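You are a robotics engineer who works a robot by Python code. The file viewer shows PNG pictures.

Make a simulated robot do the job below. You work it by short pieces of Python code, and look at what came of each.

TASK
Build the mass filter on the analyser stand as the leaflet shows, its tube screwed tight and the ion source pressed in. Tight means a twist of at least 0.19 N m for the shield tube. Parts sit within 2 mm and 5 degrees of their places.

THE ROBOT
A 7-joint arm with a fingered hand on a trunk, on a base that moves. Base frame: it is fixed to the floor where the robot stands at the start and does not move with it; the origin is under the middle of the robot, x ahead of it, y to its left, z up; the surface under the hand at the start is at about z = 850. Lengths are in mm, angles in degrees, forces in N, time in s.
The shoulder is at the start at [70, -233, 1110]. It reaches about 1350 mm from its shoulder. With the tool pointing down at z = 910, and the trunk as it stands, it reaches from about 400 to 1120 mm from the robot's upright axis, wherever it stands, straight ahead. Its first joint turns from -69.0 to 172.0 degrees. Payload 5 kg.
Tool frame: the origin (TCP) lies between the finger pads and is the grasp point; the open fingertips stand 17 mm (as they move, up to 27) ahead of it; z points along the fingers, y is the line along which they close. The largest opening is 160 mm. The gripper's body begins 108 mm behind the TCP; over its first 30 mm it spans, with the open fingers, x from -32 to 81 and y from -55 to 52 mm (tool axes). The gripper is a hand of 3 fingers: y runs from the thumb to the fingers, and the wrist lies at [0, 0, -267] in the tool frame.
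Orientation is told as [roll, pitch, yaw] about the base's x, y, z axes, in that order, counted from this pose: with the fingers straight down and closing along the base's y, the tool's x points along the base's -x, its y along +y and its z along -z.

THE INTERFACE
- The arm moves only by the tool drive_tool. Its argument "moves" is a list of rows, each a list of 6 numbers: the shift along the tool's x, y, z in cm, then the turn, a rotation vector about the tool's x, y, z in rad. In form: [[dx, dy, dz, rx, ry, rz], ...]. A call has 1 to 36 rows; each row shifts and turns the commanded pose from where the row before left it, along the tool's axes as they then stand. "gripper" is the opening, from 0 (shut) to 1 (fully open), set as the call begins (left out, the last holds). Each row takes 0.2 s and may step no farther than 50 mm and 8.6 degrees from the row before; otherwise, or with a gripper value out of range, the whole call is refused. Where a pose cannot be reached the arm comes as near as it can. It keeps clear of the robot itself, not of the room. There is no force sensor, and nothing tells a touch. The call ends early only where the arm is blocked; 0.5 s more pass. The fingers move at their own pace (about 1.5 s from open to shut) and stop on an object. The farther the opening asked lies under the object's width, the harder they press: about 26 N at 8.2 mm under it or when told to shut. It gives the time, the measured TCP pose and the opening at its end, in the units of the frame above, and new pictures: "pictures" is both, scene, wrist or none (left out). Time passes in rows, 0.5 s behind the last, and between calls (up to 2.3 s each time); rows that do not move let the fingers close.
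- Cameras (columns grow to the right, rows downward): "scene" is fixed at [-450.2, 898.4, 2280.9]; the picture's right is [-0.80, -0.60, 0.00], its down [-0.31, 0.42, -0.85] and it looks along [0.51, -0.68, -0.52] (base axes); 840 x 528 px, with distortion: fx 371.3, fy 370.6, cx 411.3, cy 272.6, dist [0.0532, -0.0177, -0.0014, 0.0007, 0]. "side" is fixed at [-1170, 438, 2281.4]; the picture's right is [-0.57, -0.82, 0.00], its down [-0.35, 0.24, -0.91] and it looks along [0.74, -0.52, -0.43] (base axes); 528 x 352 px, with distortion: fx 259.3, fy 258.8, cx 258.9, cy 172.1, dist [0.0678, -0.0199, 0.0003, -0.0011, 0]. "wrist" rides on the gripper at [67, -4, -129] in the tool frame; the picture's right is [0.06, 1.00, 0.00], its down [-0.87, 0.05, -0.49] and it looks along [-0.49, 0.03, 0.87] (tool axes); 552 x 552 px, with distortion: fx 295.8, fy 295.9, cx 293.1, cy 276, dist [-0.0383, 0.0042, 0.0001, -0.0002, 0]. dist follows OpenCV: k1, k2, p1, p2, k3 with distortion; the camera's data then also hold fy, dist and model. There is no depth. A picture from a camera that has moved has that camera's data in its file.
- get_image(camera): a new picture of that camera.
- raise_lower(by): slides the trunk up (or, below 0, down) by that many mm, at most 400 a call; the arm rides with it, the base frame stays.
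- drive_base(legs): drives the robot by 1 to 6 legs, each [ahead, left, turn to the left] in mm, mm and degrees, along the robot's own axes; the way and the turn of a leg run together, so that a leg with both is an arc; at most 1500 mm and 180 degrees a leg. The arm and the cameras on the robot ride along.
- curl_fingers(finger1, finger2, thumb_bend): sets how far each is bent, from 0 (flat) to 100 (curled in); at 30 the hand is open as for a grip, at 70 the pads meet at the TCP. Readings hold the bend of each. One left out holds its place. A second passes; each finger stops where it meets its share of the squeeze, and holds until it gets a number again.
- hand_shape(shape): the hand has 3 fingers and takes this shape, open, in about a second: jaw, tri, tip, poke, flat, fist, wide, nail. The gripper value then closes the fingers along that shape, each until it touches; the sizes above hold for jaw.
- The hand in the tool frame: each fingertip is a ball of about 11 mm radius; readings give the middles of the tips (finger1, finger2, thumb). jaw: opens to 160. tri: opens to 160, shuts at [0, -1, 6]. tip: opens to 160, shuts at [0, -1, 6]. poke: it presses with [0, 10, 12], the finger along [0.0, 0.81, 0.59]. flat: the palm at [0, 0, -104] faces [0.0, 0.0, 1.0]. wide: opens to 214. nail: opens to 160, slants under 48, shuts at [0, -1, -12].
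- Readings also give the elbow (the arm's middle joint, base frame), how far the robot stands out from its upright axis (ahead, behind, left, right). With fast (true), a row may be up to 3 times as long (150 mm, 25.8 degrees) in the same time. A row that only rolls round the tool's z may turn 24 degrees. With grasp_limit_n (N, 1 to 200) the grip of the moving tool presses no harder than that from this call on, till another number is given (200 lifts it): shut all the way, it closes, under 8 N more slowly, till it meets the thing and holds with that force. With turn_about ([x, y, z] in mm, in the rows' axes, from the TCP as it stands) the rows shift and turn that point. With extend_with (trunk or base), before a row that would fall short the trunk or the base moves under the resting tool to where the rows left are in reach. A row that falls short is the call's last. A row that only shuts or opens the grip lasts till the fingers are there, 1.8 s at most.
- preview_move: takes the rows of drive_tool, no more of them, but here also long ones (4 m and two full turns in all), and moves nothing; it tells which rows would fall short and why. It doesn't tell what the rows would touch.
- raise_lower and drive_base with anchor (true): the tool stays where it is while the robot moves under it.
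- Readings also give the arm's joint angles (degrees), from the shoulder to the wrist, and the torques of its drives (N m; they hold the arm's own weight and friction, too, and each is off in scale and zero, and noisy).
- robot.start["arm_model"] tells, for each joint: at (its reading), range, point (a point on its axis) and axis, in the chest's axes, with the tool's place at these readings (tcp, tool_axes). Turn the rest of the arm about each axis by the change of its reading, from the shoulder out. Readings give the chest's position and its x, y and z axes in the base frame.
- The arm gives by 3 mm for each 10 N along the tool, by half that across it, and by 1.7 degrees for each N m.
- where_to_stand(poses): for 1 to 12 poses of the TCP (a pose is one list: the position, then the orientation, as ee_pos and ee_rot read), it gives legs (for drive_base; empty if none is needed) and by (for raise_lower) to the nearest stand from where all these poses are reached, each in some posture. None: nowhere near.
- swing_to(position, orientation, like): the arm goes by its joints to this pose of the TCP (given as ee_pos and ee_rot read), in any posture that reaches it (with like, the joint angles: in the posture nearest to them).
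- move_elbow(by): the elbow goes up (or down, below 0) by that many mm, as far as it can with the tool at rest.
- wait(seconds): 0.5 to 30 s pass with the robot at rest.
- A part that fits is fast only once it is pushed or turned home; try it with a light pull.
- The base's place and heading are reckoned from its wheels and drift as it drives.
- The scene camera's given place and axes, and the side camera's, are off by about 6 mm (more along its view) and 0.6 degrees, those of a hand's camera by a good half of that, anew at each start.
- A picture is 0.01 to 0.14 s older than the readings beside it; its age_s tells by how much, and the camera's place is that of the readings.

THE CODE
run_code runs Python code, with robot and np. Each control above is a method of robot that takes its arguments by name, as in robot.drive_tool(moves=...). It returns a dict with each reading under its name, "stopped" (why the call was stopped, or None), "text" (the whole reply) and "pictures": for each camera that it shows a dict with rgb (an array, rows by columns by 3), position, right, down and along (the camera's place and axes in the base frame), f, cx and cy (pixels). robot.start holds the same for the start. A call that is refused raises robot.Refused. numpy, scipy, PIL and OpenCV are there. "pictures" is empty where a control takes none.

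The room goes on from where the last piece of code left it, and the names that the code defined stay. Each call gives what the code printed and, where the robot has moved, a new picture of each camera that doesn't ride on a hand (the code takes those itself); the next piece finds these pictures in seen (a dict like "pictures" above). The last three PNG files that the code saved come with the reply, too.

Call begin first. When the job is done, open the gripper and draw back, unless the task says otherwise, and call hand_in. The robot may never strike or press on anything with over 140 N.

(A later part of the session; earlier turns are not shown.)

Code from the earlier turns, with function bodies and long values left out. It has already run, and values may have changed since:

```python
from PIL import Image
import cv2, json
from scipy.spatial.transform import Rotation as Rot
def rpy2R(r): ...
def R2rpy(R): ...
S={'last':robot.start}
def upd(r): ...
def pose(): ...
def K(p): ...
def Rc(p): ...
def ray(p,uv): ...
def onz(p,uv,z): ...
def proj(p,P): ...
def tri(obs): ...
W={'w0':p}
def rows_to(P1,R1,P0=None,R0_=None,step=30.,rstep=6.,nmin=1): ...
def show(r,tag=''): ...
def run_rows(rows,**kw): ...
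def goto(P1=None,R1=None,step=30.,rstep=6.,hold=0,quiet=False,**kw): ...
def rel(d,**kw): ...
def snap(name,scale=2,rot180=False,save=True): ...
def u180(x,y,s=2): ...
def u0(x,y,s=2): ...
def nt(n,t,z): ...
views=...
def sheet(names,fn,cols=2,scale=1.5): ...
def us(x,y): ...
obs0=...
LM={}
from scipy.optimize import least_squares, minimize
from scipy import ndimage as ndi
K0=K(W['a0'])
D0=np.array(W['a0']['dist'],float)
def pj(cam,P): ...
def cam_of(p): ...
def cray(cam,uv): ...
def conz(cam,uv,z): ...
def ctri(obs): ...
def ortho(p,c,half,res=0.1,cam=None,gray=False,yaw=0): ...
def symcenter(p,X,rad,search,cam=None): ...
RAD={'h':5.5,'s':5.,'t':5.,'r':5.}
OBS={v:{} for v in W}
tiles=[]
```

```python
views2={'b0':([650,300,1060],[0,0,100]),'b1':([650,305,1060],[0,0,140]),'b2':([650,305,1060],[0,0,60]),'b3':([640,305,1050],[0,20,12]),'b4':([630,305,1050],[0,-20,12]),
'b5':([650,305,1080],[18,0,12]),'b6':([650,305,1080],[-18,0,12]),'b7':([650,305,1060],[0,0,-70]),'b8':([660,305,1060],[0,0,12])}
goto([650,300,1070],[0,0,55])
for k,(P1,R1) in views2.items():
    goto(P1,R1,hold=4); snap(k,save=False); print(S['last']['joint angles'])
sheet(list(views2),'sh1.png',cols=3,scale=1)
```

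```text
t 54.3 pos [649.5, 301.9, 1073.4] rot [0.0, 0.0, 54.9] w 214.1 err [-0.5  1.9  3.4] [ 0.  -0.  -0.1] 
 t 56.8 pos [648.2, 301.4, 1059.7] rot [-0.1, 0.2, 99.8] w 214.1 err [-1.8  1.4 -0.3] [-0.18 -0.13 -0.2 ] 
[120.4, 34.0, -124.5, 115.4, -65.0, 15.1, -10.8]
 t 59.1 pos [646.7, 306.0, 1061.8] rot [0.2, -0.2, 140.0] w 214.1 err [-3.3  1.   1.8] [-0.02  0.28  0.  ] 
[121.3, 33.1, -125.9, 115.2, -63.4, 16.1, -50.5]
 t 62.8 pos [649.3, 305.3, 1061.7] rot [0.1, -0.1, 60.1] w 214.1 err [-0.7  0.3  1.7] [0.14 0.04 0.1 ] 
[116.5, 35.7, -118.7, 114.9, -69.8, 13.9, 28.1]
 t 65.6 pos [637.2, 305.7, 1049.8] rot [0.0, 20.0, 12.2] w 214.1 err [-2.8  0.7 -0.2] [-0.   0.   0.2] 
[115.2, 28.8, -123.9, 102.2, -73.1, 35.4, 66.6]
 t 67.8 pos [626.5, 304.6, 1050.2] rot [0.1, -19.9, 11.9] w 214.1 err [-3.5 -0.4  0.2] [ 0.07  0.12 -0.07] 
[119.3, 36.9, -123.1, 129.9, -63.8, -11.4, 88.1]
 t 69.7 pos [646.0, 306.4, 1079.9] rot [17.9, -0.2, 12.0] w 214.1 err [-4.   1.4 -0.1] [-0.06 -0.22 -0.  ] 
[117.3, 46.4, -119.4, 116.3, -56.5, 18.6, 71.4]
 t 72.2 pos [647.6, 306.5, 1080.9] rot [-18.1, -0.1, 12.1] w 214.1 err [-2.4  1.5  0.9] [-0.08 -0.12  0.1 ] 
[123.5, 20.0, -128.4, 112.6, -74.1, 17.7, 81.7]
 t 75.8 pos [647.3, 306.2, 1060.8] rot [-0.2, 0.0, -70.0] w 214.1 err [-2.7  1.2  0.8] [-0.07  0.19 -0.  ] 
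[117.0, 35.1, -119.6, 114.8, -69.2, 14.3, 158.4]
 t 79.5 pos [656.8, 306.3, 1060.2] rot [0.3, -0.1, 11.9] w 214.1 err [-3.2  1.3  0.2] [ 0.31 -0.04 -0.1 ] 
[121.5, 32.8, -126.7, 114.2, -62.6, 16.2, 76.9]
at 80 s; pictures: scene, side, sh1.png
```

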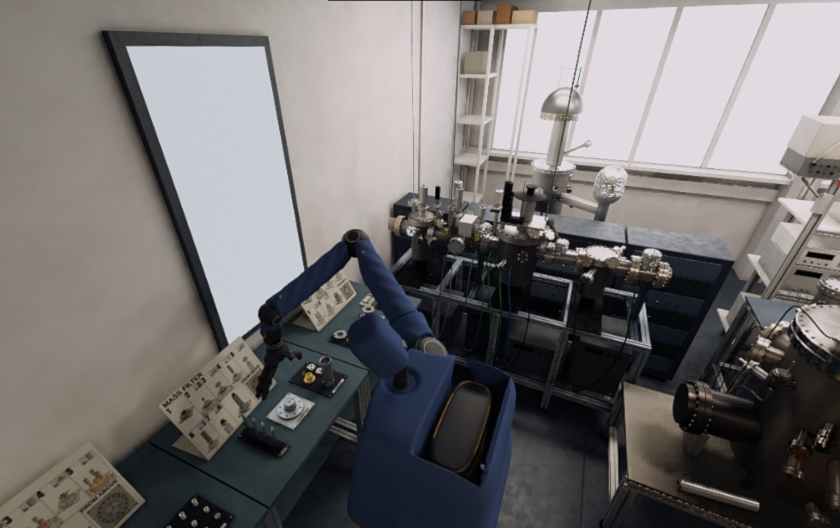

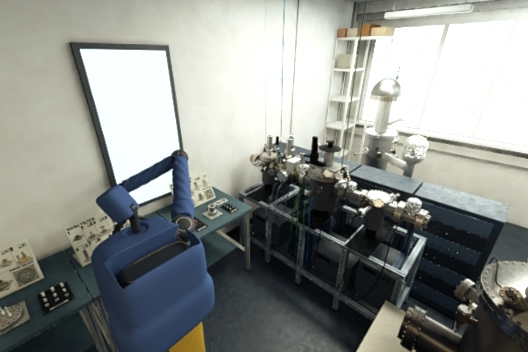

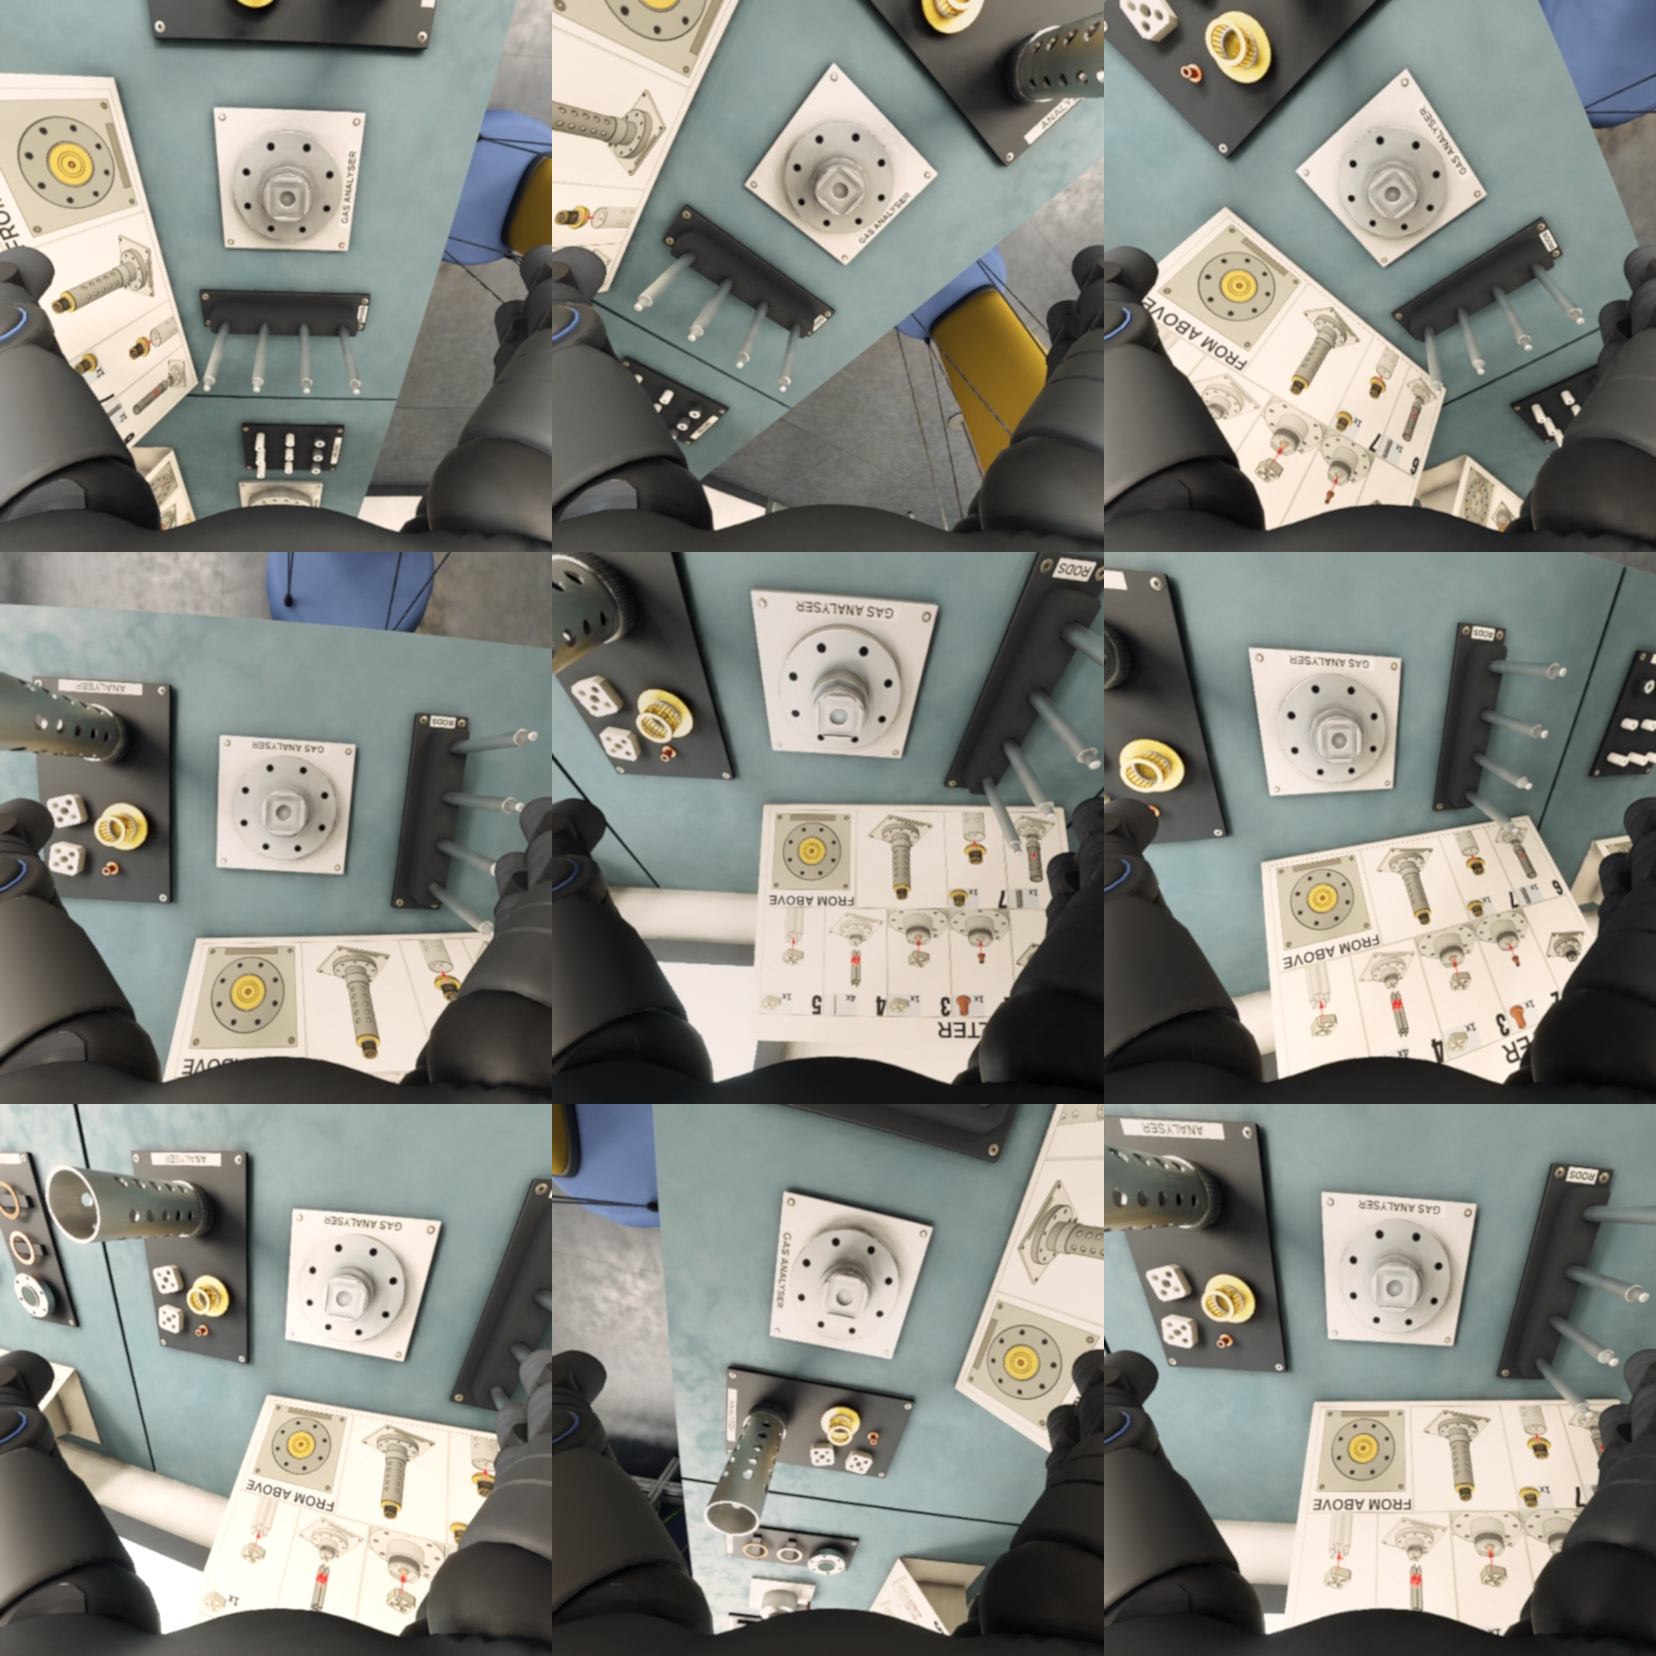

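```python
def disc_t(r,rout,res,blur=0.9):
    n=int(rout/res);g=np.arange(-n,n+1)*res;A,B=np.meshgrid(g,g);rr=np.hypot(A,B)
    T=1/(1+np.exp((rr-r)/(blur*0.55)));m=(rr<=rout).astype(np.float32)
    return T.astype(np.float32),m
def detect(p,X,kind,search,cam):
    uv=pj(cam,X)[0]; c=(X-cam[0])@cam[1]
    if c[2]<20 or not(8<uv[0]<544 and 8<uv[1]<544): return None
    res=0.25
    if kind=='h': T,m=disc_t(3.3,6,res);T=-T
    else: T,m=disc_t(3.9,6,res)
    I=ortho(p,X,6+search,res,cam,True)
    if kind!='h': I=np.log(I.clip(1)+10)
    mm=m>0;Tz=(T-T[mm].mean())*m;Tz/=np.linalg.norm(Tz)
    I=I-I.mean()
    num=cv2.matchTemplate(I,Tz,cv2.TM_CCORR);s1=cv2.matchTemplate(I,m,cv2.TM_CCORR);s2=cv2.matchTemplate(I*I,m,cv2.TM_CCORR)
    var=np.maximum(s2-s1*s1/m.sum(),1e-6);ncc=num/np.sqrt(var)
    i,j=np.unravel_index(np.argmax(num),num.shape)
    if i in(0,num.shape[0]-1) or j in(0,num.shape[1]-1): return None
    di=.5*(num[i-1,j]-num[i+1,j])/(num[i-1,j]-2*num[i,j]+num[i+1,j]);dj=.5*(num[i,j-1]-num[i,j+1])/(num[i,j-1]-2*num[i,j]+num[i,j+1])
    c0=(num.shape[0]-1)/2;d=np.array([(i+di-c0)*res,(j+dj-c0)*res,0])
    sd=np.sqrt(var[i,j]/m.sum())
    if kind=='h' and (ncc[i,j]<0.93 or sd<20): return None
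    if kind!='h' and (ncc[i,j]<0.7 or sd<0.1): return None
    return pj(cam,X+d)[0],ncc[i,j]
names=[k for k in LM if k[0]!='s']
VS=list(views)+list(views2)
def detect_all(v,search,cam=None):
    cam=cam or cam_of(W[v]);o={}
    for k in names:
        d=detect(W[v],LM[k],k[0],search,cam)
        if d is not None:o[k]=d[0]
    return o
HE={'t':np.array([65.7,-3.5,-128.7]),'R':Rot.from_rotvec([-23.65,-22.2,84.38],degrees=True).as_matrix()}
HE0={'t':HE['t'].copy(),'R':HE['R'].copy()}
def ee_meas(v):
    # mean of the TCP reading and of the TCP implied by the camera reading
    p=W[v];P,R=p['ee'];R2=Rc(p)@HE0['R'].T
    Rm=Rot.from_matrix([R,R2]).mean().as_matrix()
    return (P+np.array(p['position'])-Rm@HE0['t'])/2,Rm
def bundle(VS):
    nv_=len(VS);E=[ee_meas(v) for v in VS]
    def unpack(x):
        t=x[:3];Rh=HE0['R']@Rot.from_rotvec(x[3:6]).as_matrix()
        L=x[6:6+3*len(names)].reshape(-1,3);dv=x[6+3*len(names):].reshape(-1,6)
        return t,Rh,L,dv
    def cams(x):
        t,Rh,L,dv=unpack(x);out=[]
        for (P,R),d in zip(E,dv):
            R1=Rot.from_rotvec(d[3:]).as_matrix()@R;out.append((P+d[:3]+R1@t,R1@Rh))
        return out
    def f(x):
        t,Rh,L,dv=unpack(x);res=[]
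        for v,cam,d in zip(VS,cams(x),dv):
            ks=list(OBS[v])
            if ks:
                e=pj(cam,L[[names.index(k) for k in ks]])-np.array([OBS[v][k] for k in ks])
                res.append((e/np.array([0.08 if k[0]=='h' else 0.3 for k in ks])[:,None]).ravel())
            res.append(d[:3]/0.6);res.append(np.degrees(d[3:])/0.1)
        res.append((t-HE0['t'])/3)
        return np.concatenate(res)
    x0=np.r_[HE['t'],np.zeros(3),np.array([LM[k] for k in names]).ravel(),np.zeros(6*nv_)]
    o=least_squares(f,x0,loss='soft_l1',f_scale=2,x_scale='jac')
    t,Rh,L,dv=unpack(o.x);HE['t']=t;HE['R']=Rh
    for k,X in zip(names,L):LM[k]=X
    for v,c in zip(VS,cams(o.x)):W[v]['cam']=c
    cov=np.linalg.inv(o.jac.T@o.jac)
    print('t',t,'+-',np.sqrt(np.diag(cov))[:3],'rot',np.degrees(o.x[3:6]),'cost',o.cost,len(o.fun))
    return dv
for v in VS: OBS[v]=detect_all(v,8); 
print({v:len(OBS[v]) for v in VS})
dv=bundle(VS)
for v in VS: OBS[v]=detect_all(v,2.5); 
print({v:len(OBS[v]) for v in VS})
dv=bundle(VS)
for v,d in zip(VS,dv):
    cam=W[v]['cam'];R=cam[1]@HE['R'].T;P=cam[0]-R@HE['t']
    e=[np.linalg.norm(pj(cam,LM[k])[0]-OBS[v][k]) for k in OBS[v]]
    print(v,d[:3],np.degrees(d[3:]),'vs cmd',P-W[v]['cmd'][0],Rot.from_matrix(R@W[v]['cmd'][1].T).as_rotvec(degrees=True),'px',np.round(np.median(e),2),np.round(max(e),2))
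for k in names: print(k,LM[k])
```

```text
{'a0': 13, 'a1': 11, 'a2': 6, 'a3': 13, 'a4': 11, 'a5': 13, 'a6': 13, 'a7': 13, 'b0': 14, 'b1': 11, 'b2': 12, 'b3': 15, 'b4': 12, 'b5': 12, 'b6': 14, 'b7': 11, 'b8': 14}
t [  69.07   -1.16 -126.83] +- [0.36 0.34 0.99] rot [-0.31  0.23 -0.16] cost 96.59723583549959 521
{'a0': 13, 'a1': 11, 'a2': 6, 'a3': 13, 'a4': 12, 'a5': 13, 'a6': 14, 'a7': 14, 'b0': 14, 'b1': 11, 'b2': 12, 'b3': 15, 'b4': 12, 'b5': 13, 'b6': 14, 'b7': 12, 'b8': 14}
t [  69.08   -1.17 -126.8 ] +- [0.36 0.34 0.99] rot [-0.31  0.23 -0.16] cost 101.80146669466768 531
a0 [-0.27  0.25 -0.51] [ 0.05  0.06 -0.  ] vs cmd [-0.6   1.76  1.73] [-0.03 -0.03  0.  ] px 0.05 0.2
a1 [-0.57  0.62  0.46] [ 0.04  0.01 -0.02] vs cmd [-1.25  2.66  2.07] [-0.04 -0.02 -0.05] px 0.05 0.55
a2 [-0.21 -0.62 -0.79] [-0.06  0.01 -0.01] vs cmd [-1.84  1.43  2.04] [0.1  0.16 0.24] px 0.05 0.33
a3 [ 0.26 -0.61  0.54] [-0.05 -0.07  0.03] vs cmd [-3.22 -0.77  1.04] [-0.13 -0.02  0.21] px 0.06 0.2
a4 [ 0.03 -0.42  0.48] [ 0.01  0.01 -0.04] vs cmd [-2.07  1.03  0.87] [ 0.07 -0.06  0.04] px 0.06 0.28
a5 [-0.17 -0.06  0.49] [ 0.11  0.03 -0.01] vs cmd [-3.52  0.31  1.71] [0.22 0.11 0.19] px 0.1 0.86
a6 [-0.34  0.13  0.3 ] [ 0.01 -0.    0.03] vs cmd [-3.38  0.64  2.89] [0.16 0.07 0.19] px 0.06 0.79
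a7 [ 0.18  0.03 -0.13] [-0.01  0.    0.  ] vs cmd [-1.82  1.09  0.2 ] [ 0.07  0.07 -0.01] px 0.05 0.58
b0 [-0.02 -0.2   0.75] [-0.   -0.1   0.05] vs cmd [-0.87  0.77  0.28] [-0.18 -0.24 -0.08] px 0.06 0.35
b1 [ 0.41  0.34 -0.68] [-0.02 -0.02 -0.04] vs cmd [-1.01  1.94  0.46] [-0.03  0.18 -0.01] px 0.05 0.22
b2 [-0.23  0.12 -0.22] [ 0.05 -0.03 -0.04] vs cmd [-1.42 -0.28  0.91] [0.13 0.01 0.08] px 0.06 0.53
b3 [-0.04  0.12 -0.2 ] [-0.11 -0.01 -0.01] vs cmd [-2.51  1.05 -0.11] [-0.11  0.    0.17] px 0.1 0.68
b4 [-0.02  0.31 -0.53] [-0.    0.12  0.06] vs cmd [-3.42  0.51 -0.78] [ 0.06  0.21 -0.02] px 0.14 0.35
b5 [0.52 0.08 0.71] [-0.02  0.02  0.03] vs cmd [-3.05  0.71  0.34] [-0.08 -0.13 -0.  ] px 0.04 0.56
b6 [-0.04 -0.22  0.16] [-0.02 -0.05 -0.03] vs cmd [-2.28  1.55  0.74] [-0.14 -0.12  0.03] px 0.08 0.66
b7 [ 0.12 -0.07 -0.47] [-0.07  0.01  0.03] vs cmd [-2.51  2.53  0.32] [-0.14  0.2   0.04] px 0.06 0.5
b8 [ 0.39  0.14 -0.34] [ 0.05 -0.01  0.03] vs cmd [-2.49  1.5  -0.1 ] [ 0.33 -0.01 -0.05] px 0.06 0.39
h0 [612.12 281.22 874.13]
h1 [604.9  315.75 874.08]
h2 [624.18 345.29 874.  ]
h3 [658.74 352.53 873.97]
h4 [688.28 333.23 874.05]
h5 [695.48 298.68 874.2 ]
h6 [676.14 269.15 874.36]
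h7 [641.65 261.92 874.26]
t0 [591.06  15.87 856.82]
t1 [563.88 147.21 857.68]
t2 [794.13 195.43 855.65]
t3 [821.12  64.43 856.48]
r0 [514.13 429.7  856.59]
r1 [505.09 473.01 856.73]
r2 [717.76 520.01 853.09]
r3 [724.9  474.35 854.58]
at 80 s; pictures: none, as the robot has not moved
```

```python
C=np.mean([LM['h%d'%i] for i in range(8)],0); print('centre',C,[round(np.linalg.norm(LM['h%d'%i]-C),2) for i in range(8)],[round(np.degrees(np.arctan2(*(LM['h%d'%i]-C)[1::-1]))%45,2) for i in range(8)])
def loc(v,verbose=True):
    p=W[v];P,R=ee_meas(v)
    def cam(d):
        R1=Rot.from_rotvec(d[3:]).as_matrix()@R;return (P+d[:3]+R1@HE['t'],R1@HE['R'])
    d=np.zeros(6)
    for s in (3,1.5):
        o=detect_all(v,s,cam(d));ks=list(o)
        def f(d):
            res=[d[:3]/0.55,np.degrees(d[3:])/0.07]
            if ks:res.append(((pj(cam(d),[LM[k] for k in ks])-np.array([o[k] for k in ks]))/np.array([0.1 if k[0]=='h' else 0.4 for k in ks])[:,None]).ravel())
            return np.concatenate(res)
        d=least_squares(f,d,loss='soft_l1',f_scale=1.5,x_scale=[1,1,1,.003,.003,.003]).x
    OBS[v]=o;p['cam']=cam(d);R1=p['cam'][1]@HE['R'].T;p['tcp']=(P+d[:3],R1)
    e=[np.linalg.norm(pj(p['cam'],LM[k])[0]-o[k]) for k in ks]
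    if verbose:print(' loc',v,'TCP',p['tcp'][0],R2rpy(R1),'vs cmd',p['tcp'][0]-p['cmd'][0],''.join(k[0] for k in ks),'px',np.round(np.median(e),2) if e else None)
    return p['tcp']
def look(name,save=False):
    snap(name,save=save);return loc(name)
r=upd(robot.hand_shape(shape='tip')); print(r['text'])
goto([660,305,1060],[0,0,12],gripper=0.5,hold=4)
for k,(P1,R1) in {'c0':([690,315,960],[0,0,12]),'c1':([645,305,950],[0,0,12]),'c2':([650,307,950],[0,0,-40])}.items():
    goto(P1,R1,hold=3);look(k)
goto([650,307,1060],[0,0,12])
sheet(['c0','c1','c2'],'sh1.png')
```

```text
centre [650.19 307.22 874.13] [np.float64(46.1), np.float64(46.08), np.float64(46.11), np.float64(46.11), np.float64(46.12), np.float64(46.09), np.float64(46.08), np.float64(46.1)] [np.float64(34.34), np.float64(34.33), np.float64(34.34), np.float64(34.31), np.float64(34.32), np.float64(34.32), np.float64(34.28), np.float64(34.33)]
time: 80.4
ee_pos: [656.7, 306.2, 1060.1]
ee_rot: [0.3, -0.1, 11.9]
width: 159.9
shape: tip
bend: [29.0, 29.0, 21.0]
fingertips: [[14.4, 92.9, 5.9], [-15.4, 92.1, 6.0], [-0.1, -91.2, 4.7]]
joint angles: [121.5, 32.8, -126.7, 114.2, -62.6, 16.2, 76.9]
joint torques: [29.31, -9.71, 20.18, -4.04, -0.04, 0.49, 0.11]
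elbow: [521.7, -65.6, 1595.6]
trunk travel left (down, up): [-750.0, 190.0]
robot x, y, heading: [-72.1, 333.0, 11.7]
stands out: [759.0, 280.0, 280.0, 614.0]
chest position: [-61.6, 328.5, 1359.3]
chest axes: [[0.9786, 0.2055, -0.0045], [-0.2055, 0.9787, 0.0036], [0.0051, -0.0026, 1.0]]
 t 83.2 pos [656.7, 306.2, 1060.2] rot [0.3, -0.1, 11.9] w 80.3 err [-3.3  1.2  0.2] [ 0.31 -0.04 -0.1 ] 
 t 84.9 pos [686.9, 315.7, 959.4] rot [-0.2, 0.0, 11.9] w 80.3 err [-3.1  0.7 -0.6] [-0.2  -0.04 -0.1 ] 
 loc c0 TCP [686.93 316.05 959.83] [-0.16  0.01 11.93] vs cmd [-3.07  1.05 -0.17] hhhhhhhh px 0.06
 t 86.0 pos [642.9, 305.6, 949.9] rot [-0.2, -0.1, 11.9] w 80.3 err [-2.1  0.6 -0.1] [-0.17 -0.14 -0.1 ] 
 loc c1 TCP [642.65 305.93 949.34] [-0.19  0.   11.93] vs cmd [-2.35  0.93 -0.66] hhhhhhhh px 0.05
 t 88.5 pos [647.5, 307.9, 950.3] rot [0.0, 0.0, -40.1] w 80.3 err [-2.5  0.9  0.3] [ 0.   0.  -0.1] 
 loc c2 TCP [647.93 308.81 949.41] [  0.02   0.06 -40.07] vs cmd [-2.07  1.81 -0.59] hhhhhhhhtttr px 0.08
 t 90.8 pos [647.3, 307.8, 1060.8] rot [0.2, -0.2, 12.2] w 80.3 err [-2.7  0.8  0.8] [ 0.24 -0.15  0.2 ]
at 91 s; pictures: scene, side, sh1.png
```

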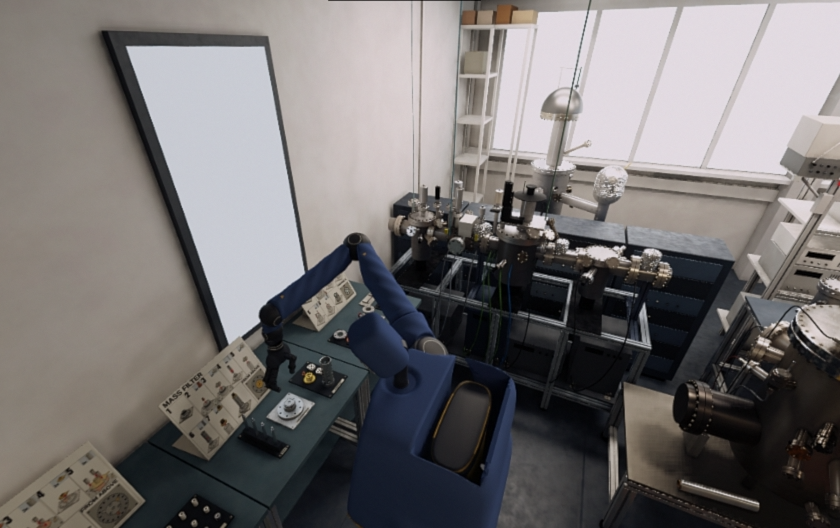

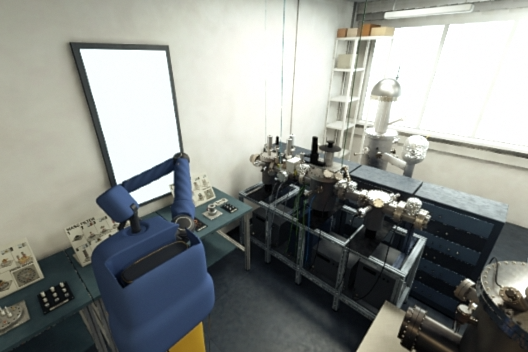

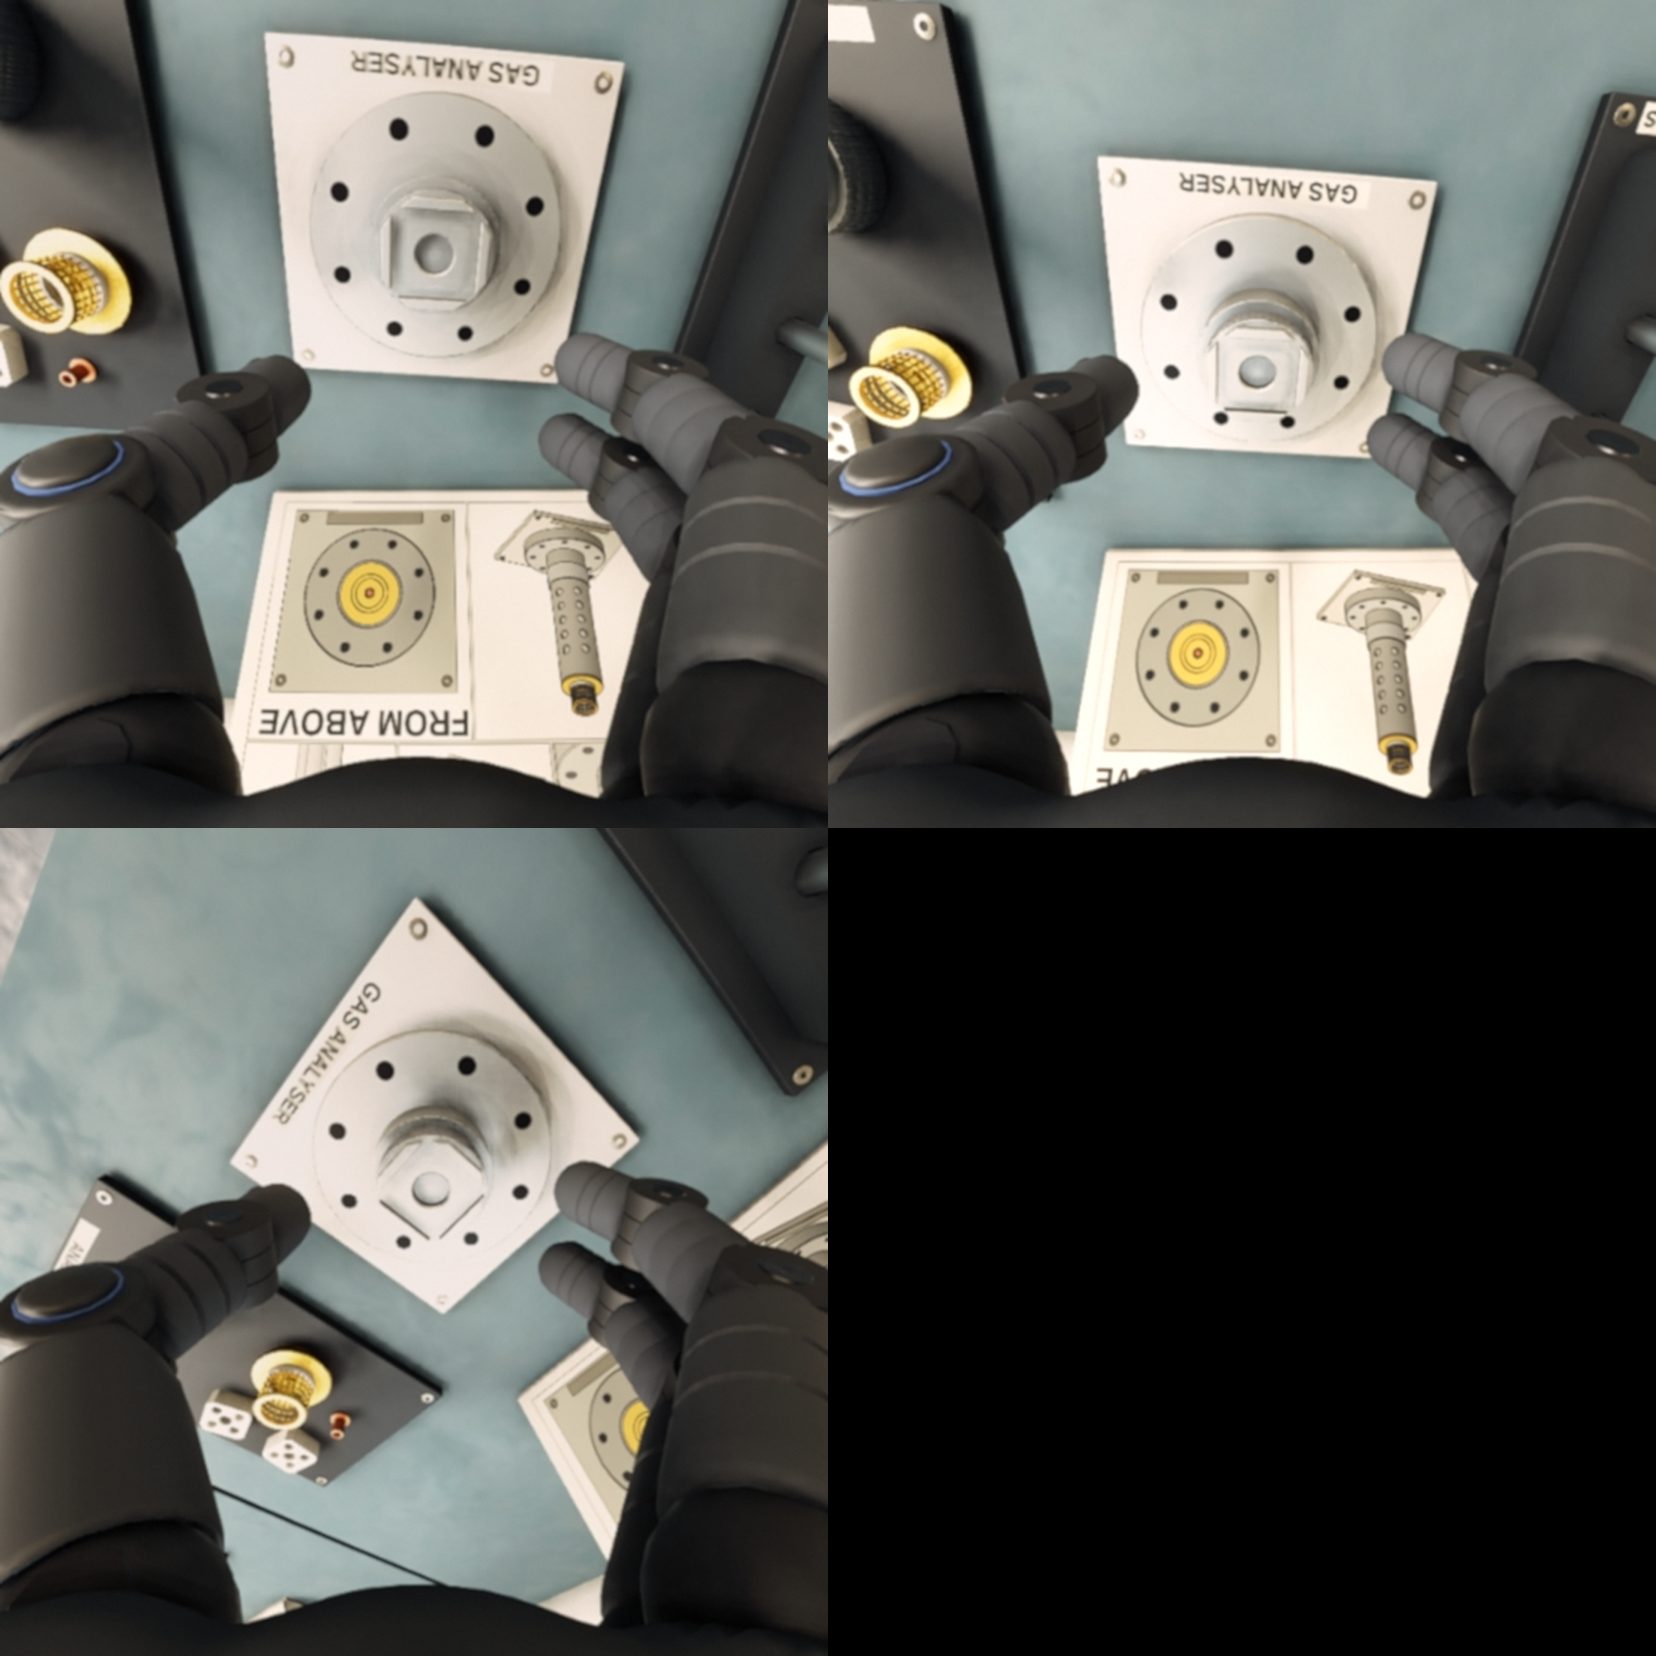

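```python
from PIL import ImageDraw
YS=11.82
def osheet(items,half,fn,res=0.1,cols=3,yaw=0,grid=5,gain=None,circles=()):
    tiles=[]
    for v,c in items:
        I=ortho(W[v],c,half,res,yaw=yaw)
        if gain=='auto':
            lo,hi=np.percentile(I,[0.5,99.7]);I=(I-lo)/(hi-lo)*255
        im=Image.fromarray(np.clip(I,0,255).astype(np.uint8));d=ImageDraw.Draw(im);n=im.size[0];c0=(n-1)/2
        if grid:
            for a in np.arange(-(half//grid)*grid,half+.01,grid):
                for b in np.arange(-(half//grid)*grid,half+.01,grid):
                    x,y=c0+a/res,c0+b/res;s=4 if (a==0 and b==0) else 1
                    d.line([x-s,y,x+s,y],fill=(255,0,0));d.line([x,y-s,x,y+s],fill=(255,0,0))
        for cc in circles:
            a,b,rr=cc if np.ndim(cc) else (0,0,cc)
            for th in np.arange(0,360,10):
                d.point([c0+(b+rr*np.cos(np.radians(th)))/res,c0+(a+rr*np.sin(np.radians(th)))/res],fill=(0,0,255))
                d.point([1+c0+(b+rr*np.cos(np.radians(th)))/res,c0+(a+rr*np.sin(np.radians(th)))/res],fill=(0,0,255))
        d.text((4,4),'%s z=%.1f'%(v,c[2]),fill=(255,0,255));tiles.append(im)
    rows=(len(tiles)+cols-1)//cols;out=Image.new('RGB',(n*cols,n*rows))
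    for i,t in enumerate(tiles):out.paste(t,((i%cols)*n,(i//cols)*n))
    out.save(fn)
osheet([(v,[C[0],C[1],910]) for v in('c0','c1','c2','a1','a5','b4')],30,'t.png',res=0.12,yaw=YS,gain='auto')
```

```text
at 91 s; pictures: t.png
```

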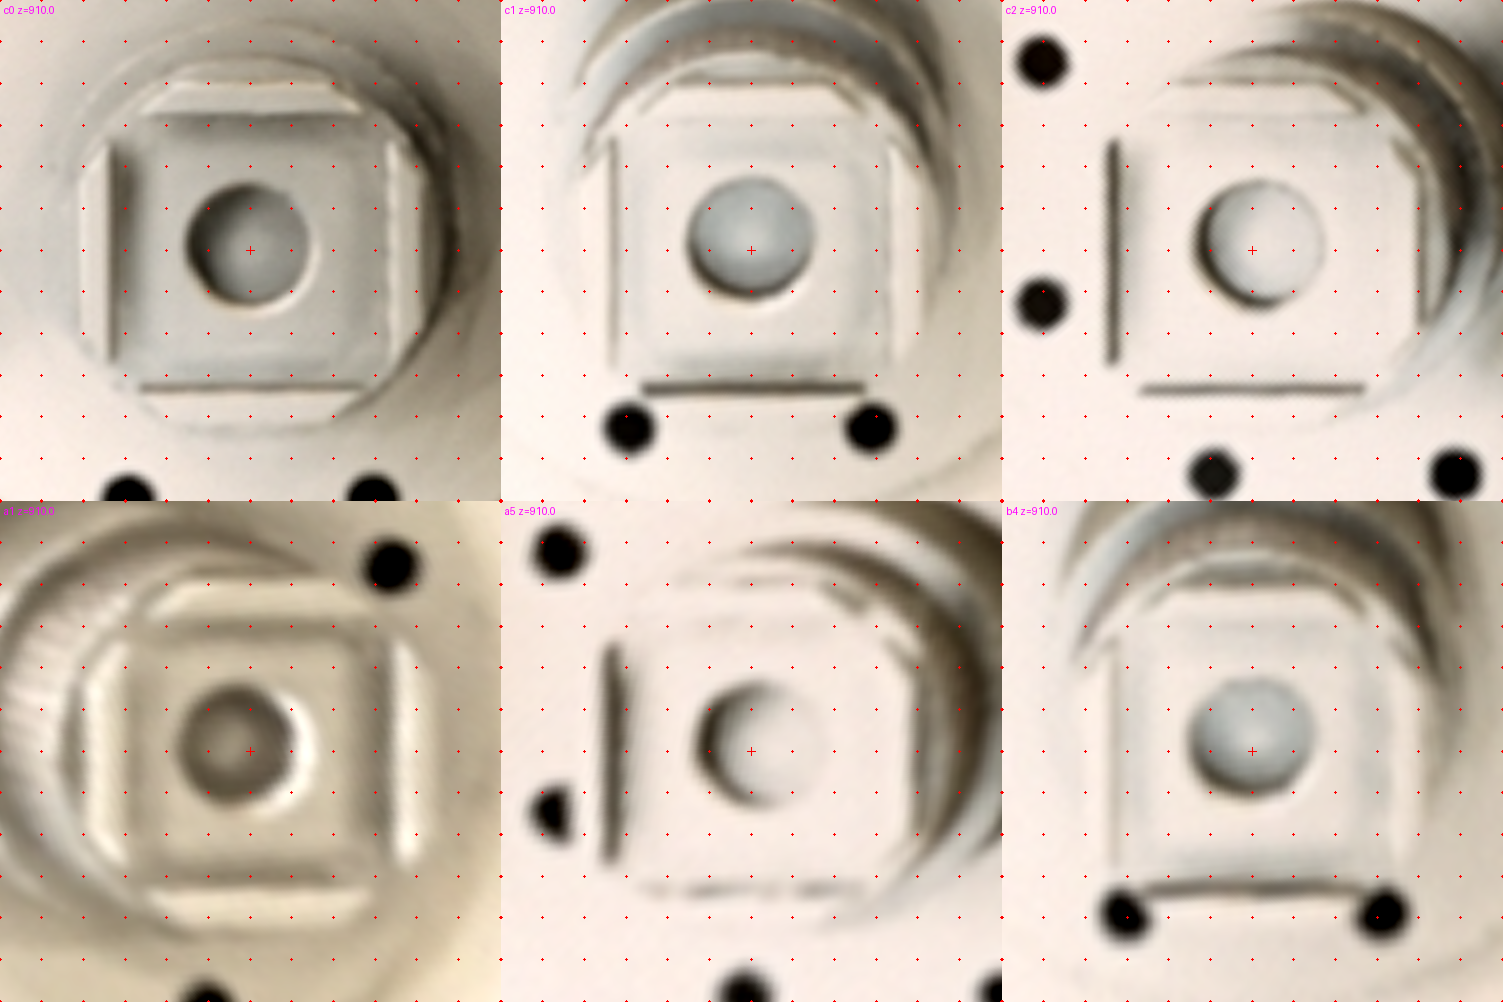

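```python
print('tube top',ctri([('a1',us(1220,122)),('a2',us(206,932)),('a6',us(208,1072))]))
print('sp1',ctri([('a1',us(1174,275)),('a2',us(351,1109)),('a7',us(1148,968)),('a0',us(87,235))]))
print('sp2',ctri([('a1',us(1172,348)),('a2',us(395,1168)),('a7',us(1091,1028)),('a0',us(105,311))]))
print('cup top',ctri([('a1',us(1238,366)),('a2',us(454,1139)),('a7',us(1140,1094)),('a0',us(171,331)),('a4',us(61,92)),('c0',us(69,378))]))
print('ion top',ctri([('a7',us(1200,1060)),('a0',us(165,267)),('a4',us(107,38)),('c0',us(37,295)),('c1',us(884,396))]))
def u1(x,y): return np.array([x%552,y%552])-0.5
for i,(a,b,c) in enumerate([((1349,169),(702,421),(356,388)),((1334,289),(621,472),(305,388)),((1319,383),(549,518),(256,388)),((1308,457),(485,559),(207,386))]):
    print('rod',i,ctri([('a5',us(*a)),('a4',us(*b)),('b0',u1(*c))]))
```

```text
tube top (array([ 623.83,   98.76, 1012.23]), array([0.27, 0.56, 0.34]))
sp1 (array([717.09,  72.71, 867.33]), array([0.67, 0.46, 0.24, 0.32]))
sp2 (array([771.87,  80.14, 866.68]), array([0.09, 0.09, 0.53, 0.51]))
cup top (array([770.36, 132.38, 872.38]), array([0.26, 0.82, 0.72, 0.95, 0.44, 0.67]))
ion top (array([718.71, 136.35, 888.09]), array([1.9 , 0.45, 2.02, 0.57, 0.95]))
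rod 0 (array([540.85, 459.47, 983.27]), array([0.43, 1.58, 1.31]))
rod 1 (array([591.14, 470.93, 982.78]), array([0.52, 1.32, 0.87]))
rod 2 (array([640.35, 479.92, 984.9 ]), array([0.18, 0.53, 0.39]))
rod 3 (array([689.22, 490.08, 984.53]), array([1.14, 1.45, 0.47]))
at 91 s; pictures: none, as the robot has not moved
```

```python
goto([745,110,1060],[0,0,102]); 
goto([745,130,950],[0,0,102],hold=3); look('d0'); print(S['last']['joint angles'])
goto([745,110,1050],[0,0,102]); goto([745,110,1050],[0,0,192]);
goto([740,105,935],[0,0,192],hold=3); look('d1'); print(S['last']['joint angles'])
goto([765,110,925],[0,0,192],hold=3); look('d2')
goto([765,110,935],[0,0,150],hold=3); look('d3')
goto([765,110,1050],[0,0,150])
sheet(['d0','d1','d2','d3'],'sh1.png')
```

```text
t 94.2 pos [743.3, 111.0, 1061.3] rot [0.2, -0.3, 102.1] w 80.3 err [-1.7  1.   1.3] [0.25 0.26 0.1 ] 
 t 95.7 pos [742.5, 133.7, 950.7] rot [0.2, 0.0, 102.0] w 80.3 err [-2.5  3.7  0.7] [-0.04  0.2  -0.  ] 
 loc d0 TCP [744.06 132.16 949.92] [  0.18   0.15 101.97] vs cmd [-0.94  2.16 -0.08] hhhhhhtt px 0.05
[109.7, 47.4, -125.4, 103.3, -67.2, 8.0, -36.7]
 t 97.0 pos [741.4, 110.0, 1050.0] rot [0.1, -0.1, 102.0] w 80.3 err [-3.6 -0.   0. ] [0.08 0.12 0.  ] 
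 t 100.3 pos [741.7, 112.1, 1049.8] rot [0.1, -0.1, -168.0] w 80.3 err [-3.3  2.1 -0.2] [-0.12  0.08  0.  ] 
 t 101.8 pos [736.6, 106.1, 935.4] rot [0.1, 0.1, -168.1] w 80.3 err [-3.4  1.1  0.4] [-0.08 -0.12 -0.1 ] 
 loc d1 TCP [738.28 107.81 935.96] [   0.      0.14 -168.08] vs cmd [-1.72  2.81  0.96] htttt px 0.67
[109.3, 49.8, -126.3, 104.0, -66.5, 6.5, -128.4]
 t 102.7 pos [761.7, 111.5, 926.0] rot [0.1, 0.1, -168.1] w 80.3 err [-3.3  1.5  1. ] [-0.08 -0.12 -0.1 ] 
 loc d2 TCP [764.93 113.56 924.98] [   0.01    0.05 -168.2 ] vs cmd [-0.07  3.56 -0.02] ttt px 0.81
 t 104.8 pos [762.1, 111.2, 933.8] rot [-0.1, 0.0, 149.8] w 80.3 err [-2.9  1.2 -1.2] [ 0.09 -0.05 -0.2 ] 
 loc d3 TCP [764.26 112.16 934.2 ] [ -0.03   0.02 149.83] vs cmd [-0.74  2.16 -0.8 ] hhhhtt px 0.17
 t 106.1 pos [762.4, 109.8, 1049.4] rot [-0.2, 0.1, 149.9] w 80.3 err [-2.6 -0.2 -0.6] [ 0.12 -0.19 -0.1 ]
at 106 s; pictures: scene, side, sh1.png
```

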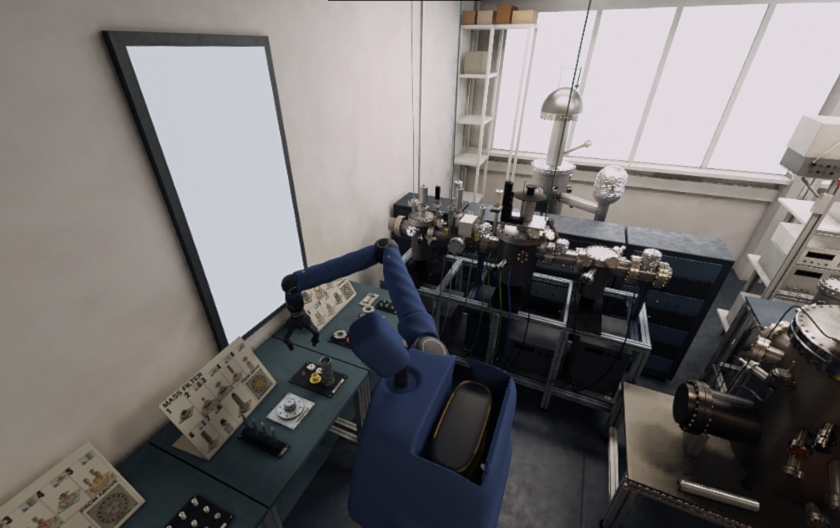

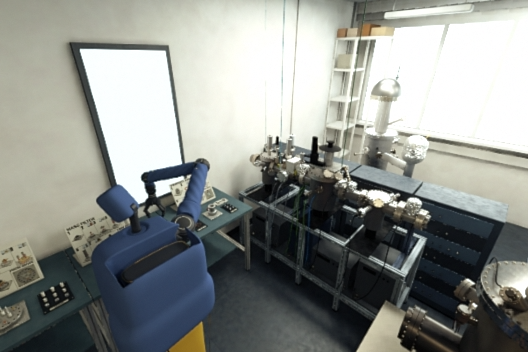

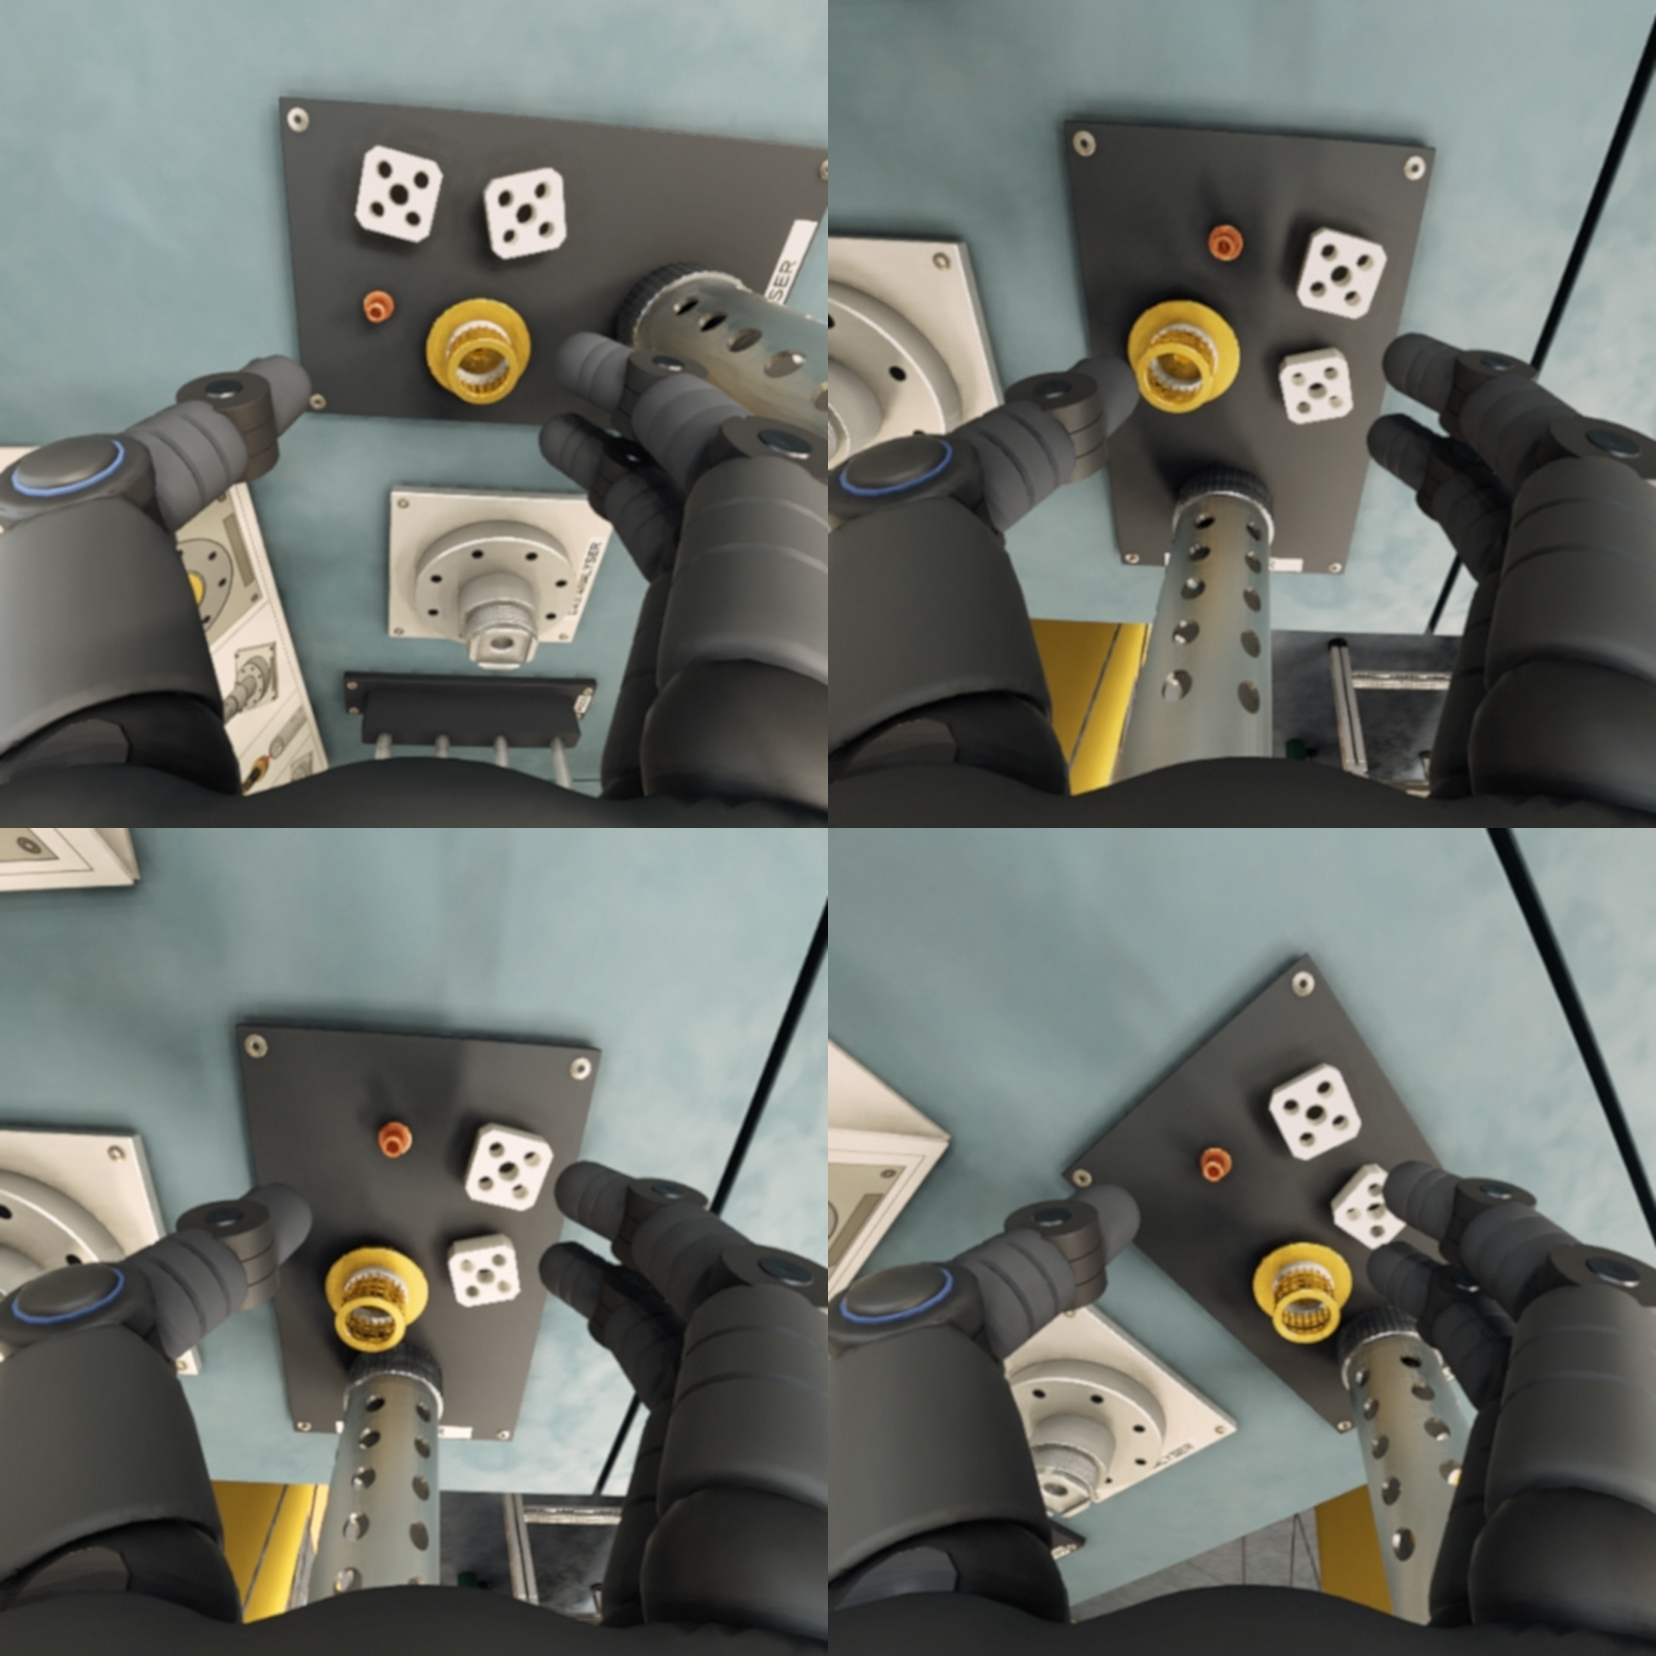

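```python
VS2=VS+['c0','c1','c2','d0','d1','d2','d3']
dv=bundle(VS2)
for v in VS2: OBS[v]=detect_all(v,2.0)
dv=bundle(VS2)
for v,d in list(zip(VS2,dv))[-7:]:
    cam=W[v]['cam'];R=cam[1]@HE['R'].T;P=cam[0]-R@HE['t']
    e=[np.linalg.norm(pj(cam,LM[k])[0]-OBS[v][k]) for k in OBS[v]]
    print(v,d[:3],np.degrees(d[3:]),'vs cmd',P-W[v]['cmd'][0],'px',np.round(e,2))
for k in names: print(k,LM[k],end='; ')
C=np.mean([LM['h%d'%i] for i in range(8)],0);print(C)
osheet([(v,[770.4,132.4,872.4]) for v in('d0','d1','d2','d3','c0','c1')],15,'t.png',res=0.06,grid=2)
osheet([(v,[771.9,80.1,867]) for v in('d0','d1','d2')]+[(v,[717.1,72.7,867]) for v in('d0','d1','d2')],25,'t2.png',res=0.1)
osheet([(v,[718.7,136.4,888]) for v in('d0','d1','d2','d3','c0','c1')],40,'t3.png',res=0.16)
```

```text
t [  69.4    -1.17 -126.75] +- [0.26 0.28 0.96] rot [-0.34  0.19 -0.1 ] cost 141.9410406625887 673
t [  69.4    -1.17 -126.74] +- [0.26 0.28 0.96] rot [-0.34  0.19 -0.1 ] cost 140.86424506572155 673
c0 [ 0.6  -0.07  0.3 ] [-0.02 -0.02  0.02] vs cmd [-3.01  1.01 -0.01] px [0.03 0.04 0.07 0.04 0.03 0.07 0.06 0.06]
c1 [-0.31  0.34 -0.03] [-0.04  0.05 -0.02] vs cmd [-2.21  0.96 -0.52] px [0.02 0.04 0.01 0.04 0.06 0.06 0.1  0.02]
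c2 [ 0.35 -0.11 -0.43] [-0.08  0.01 -0.  ] vs cmd [-1.94  1.59 -0.52] px [0.09 0.02 0.03 0.05 0.05 0.09 0.05 0.01 0.15 0.21 0.44 1.13]
d0 [ 0.02 -0.73 -0.38] [-0.13  0.02 -0.03] vs cmd [-1.5   2.35  0.  ] px [0.05 0.02 0.05 0.02 0.03 0.04 0.32 0.09]
d1 [0.06 0.16 0.22] [ 0.09  0.04 -0.01] vs cmd [-2.49  2.53  0.79] px [0.02 0.23 0.69 0.22 0.12]
d2 [ 0.65  1.25 -0.69] [ 0.03 -0.01  0.  ] vs cmd [-1.21  3.39  0.17] px [0.03 0.09 0.2 ]
d3 [-0.27  0.13  0.38] [-0.1  -0.    0.08] vs cmd [-1.37  2.34 -0.67] px [0.1  0.1  0.08 0.05 1.12 0.14]
h0 [611.97 281.14 874.43]; h1 [604.8  315.64 874.36]; h2 [624.09 345.14 874.29]; h3 [658.64 352.32 874.26]; h4 [688.12 332.99 874.39]; h5 [695.3  298.47 874.46]; h6 [675.94 268.98 874.53]; h7 [641.45 261.8  874.49]; t0 [590.6   15.61 856.54]; t1 [563.59 147.34 857.79]; t2 [792.99 195.46 857.16]; t3 [820.36  64.28 857.21]; r0 [514.3  429.57 856.99]; r1 [505.34 472.81 857.21]; r2 [717.78 519.5  853.65]; r3 [724.81 473.83 855.45]; [650.04 307.06 874.4 ]
at 106 s; pictures: t.png, t2.png, t3.png
```

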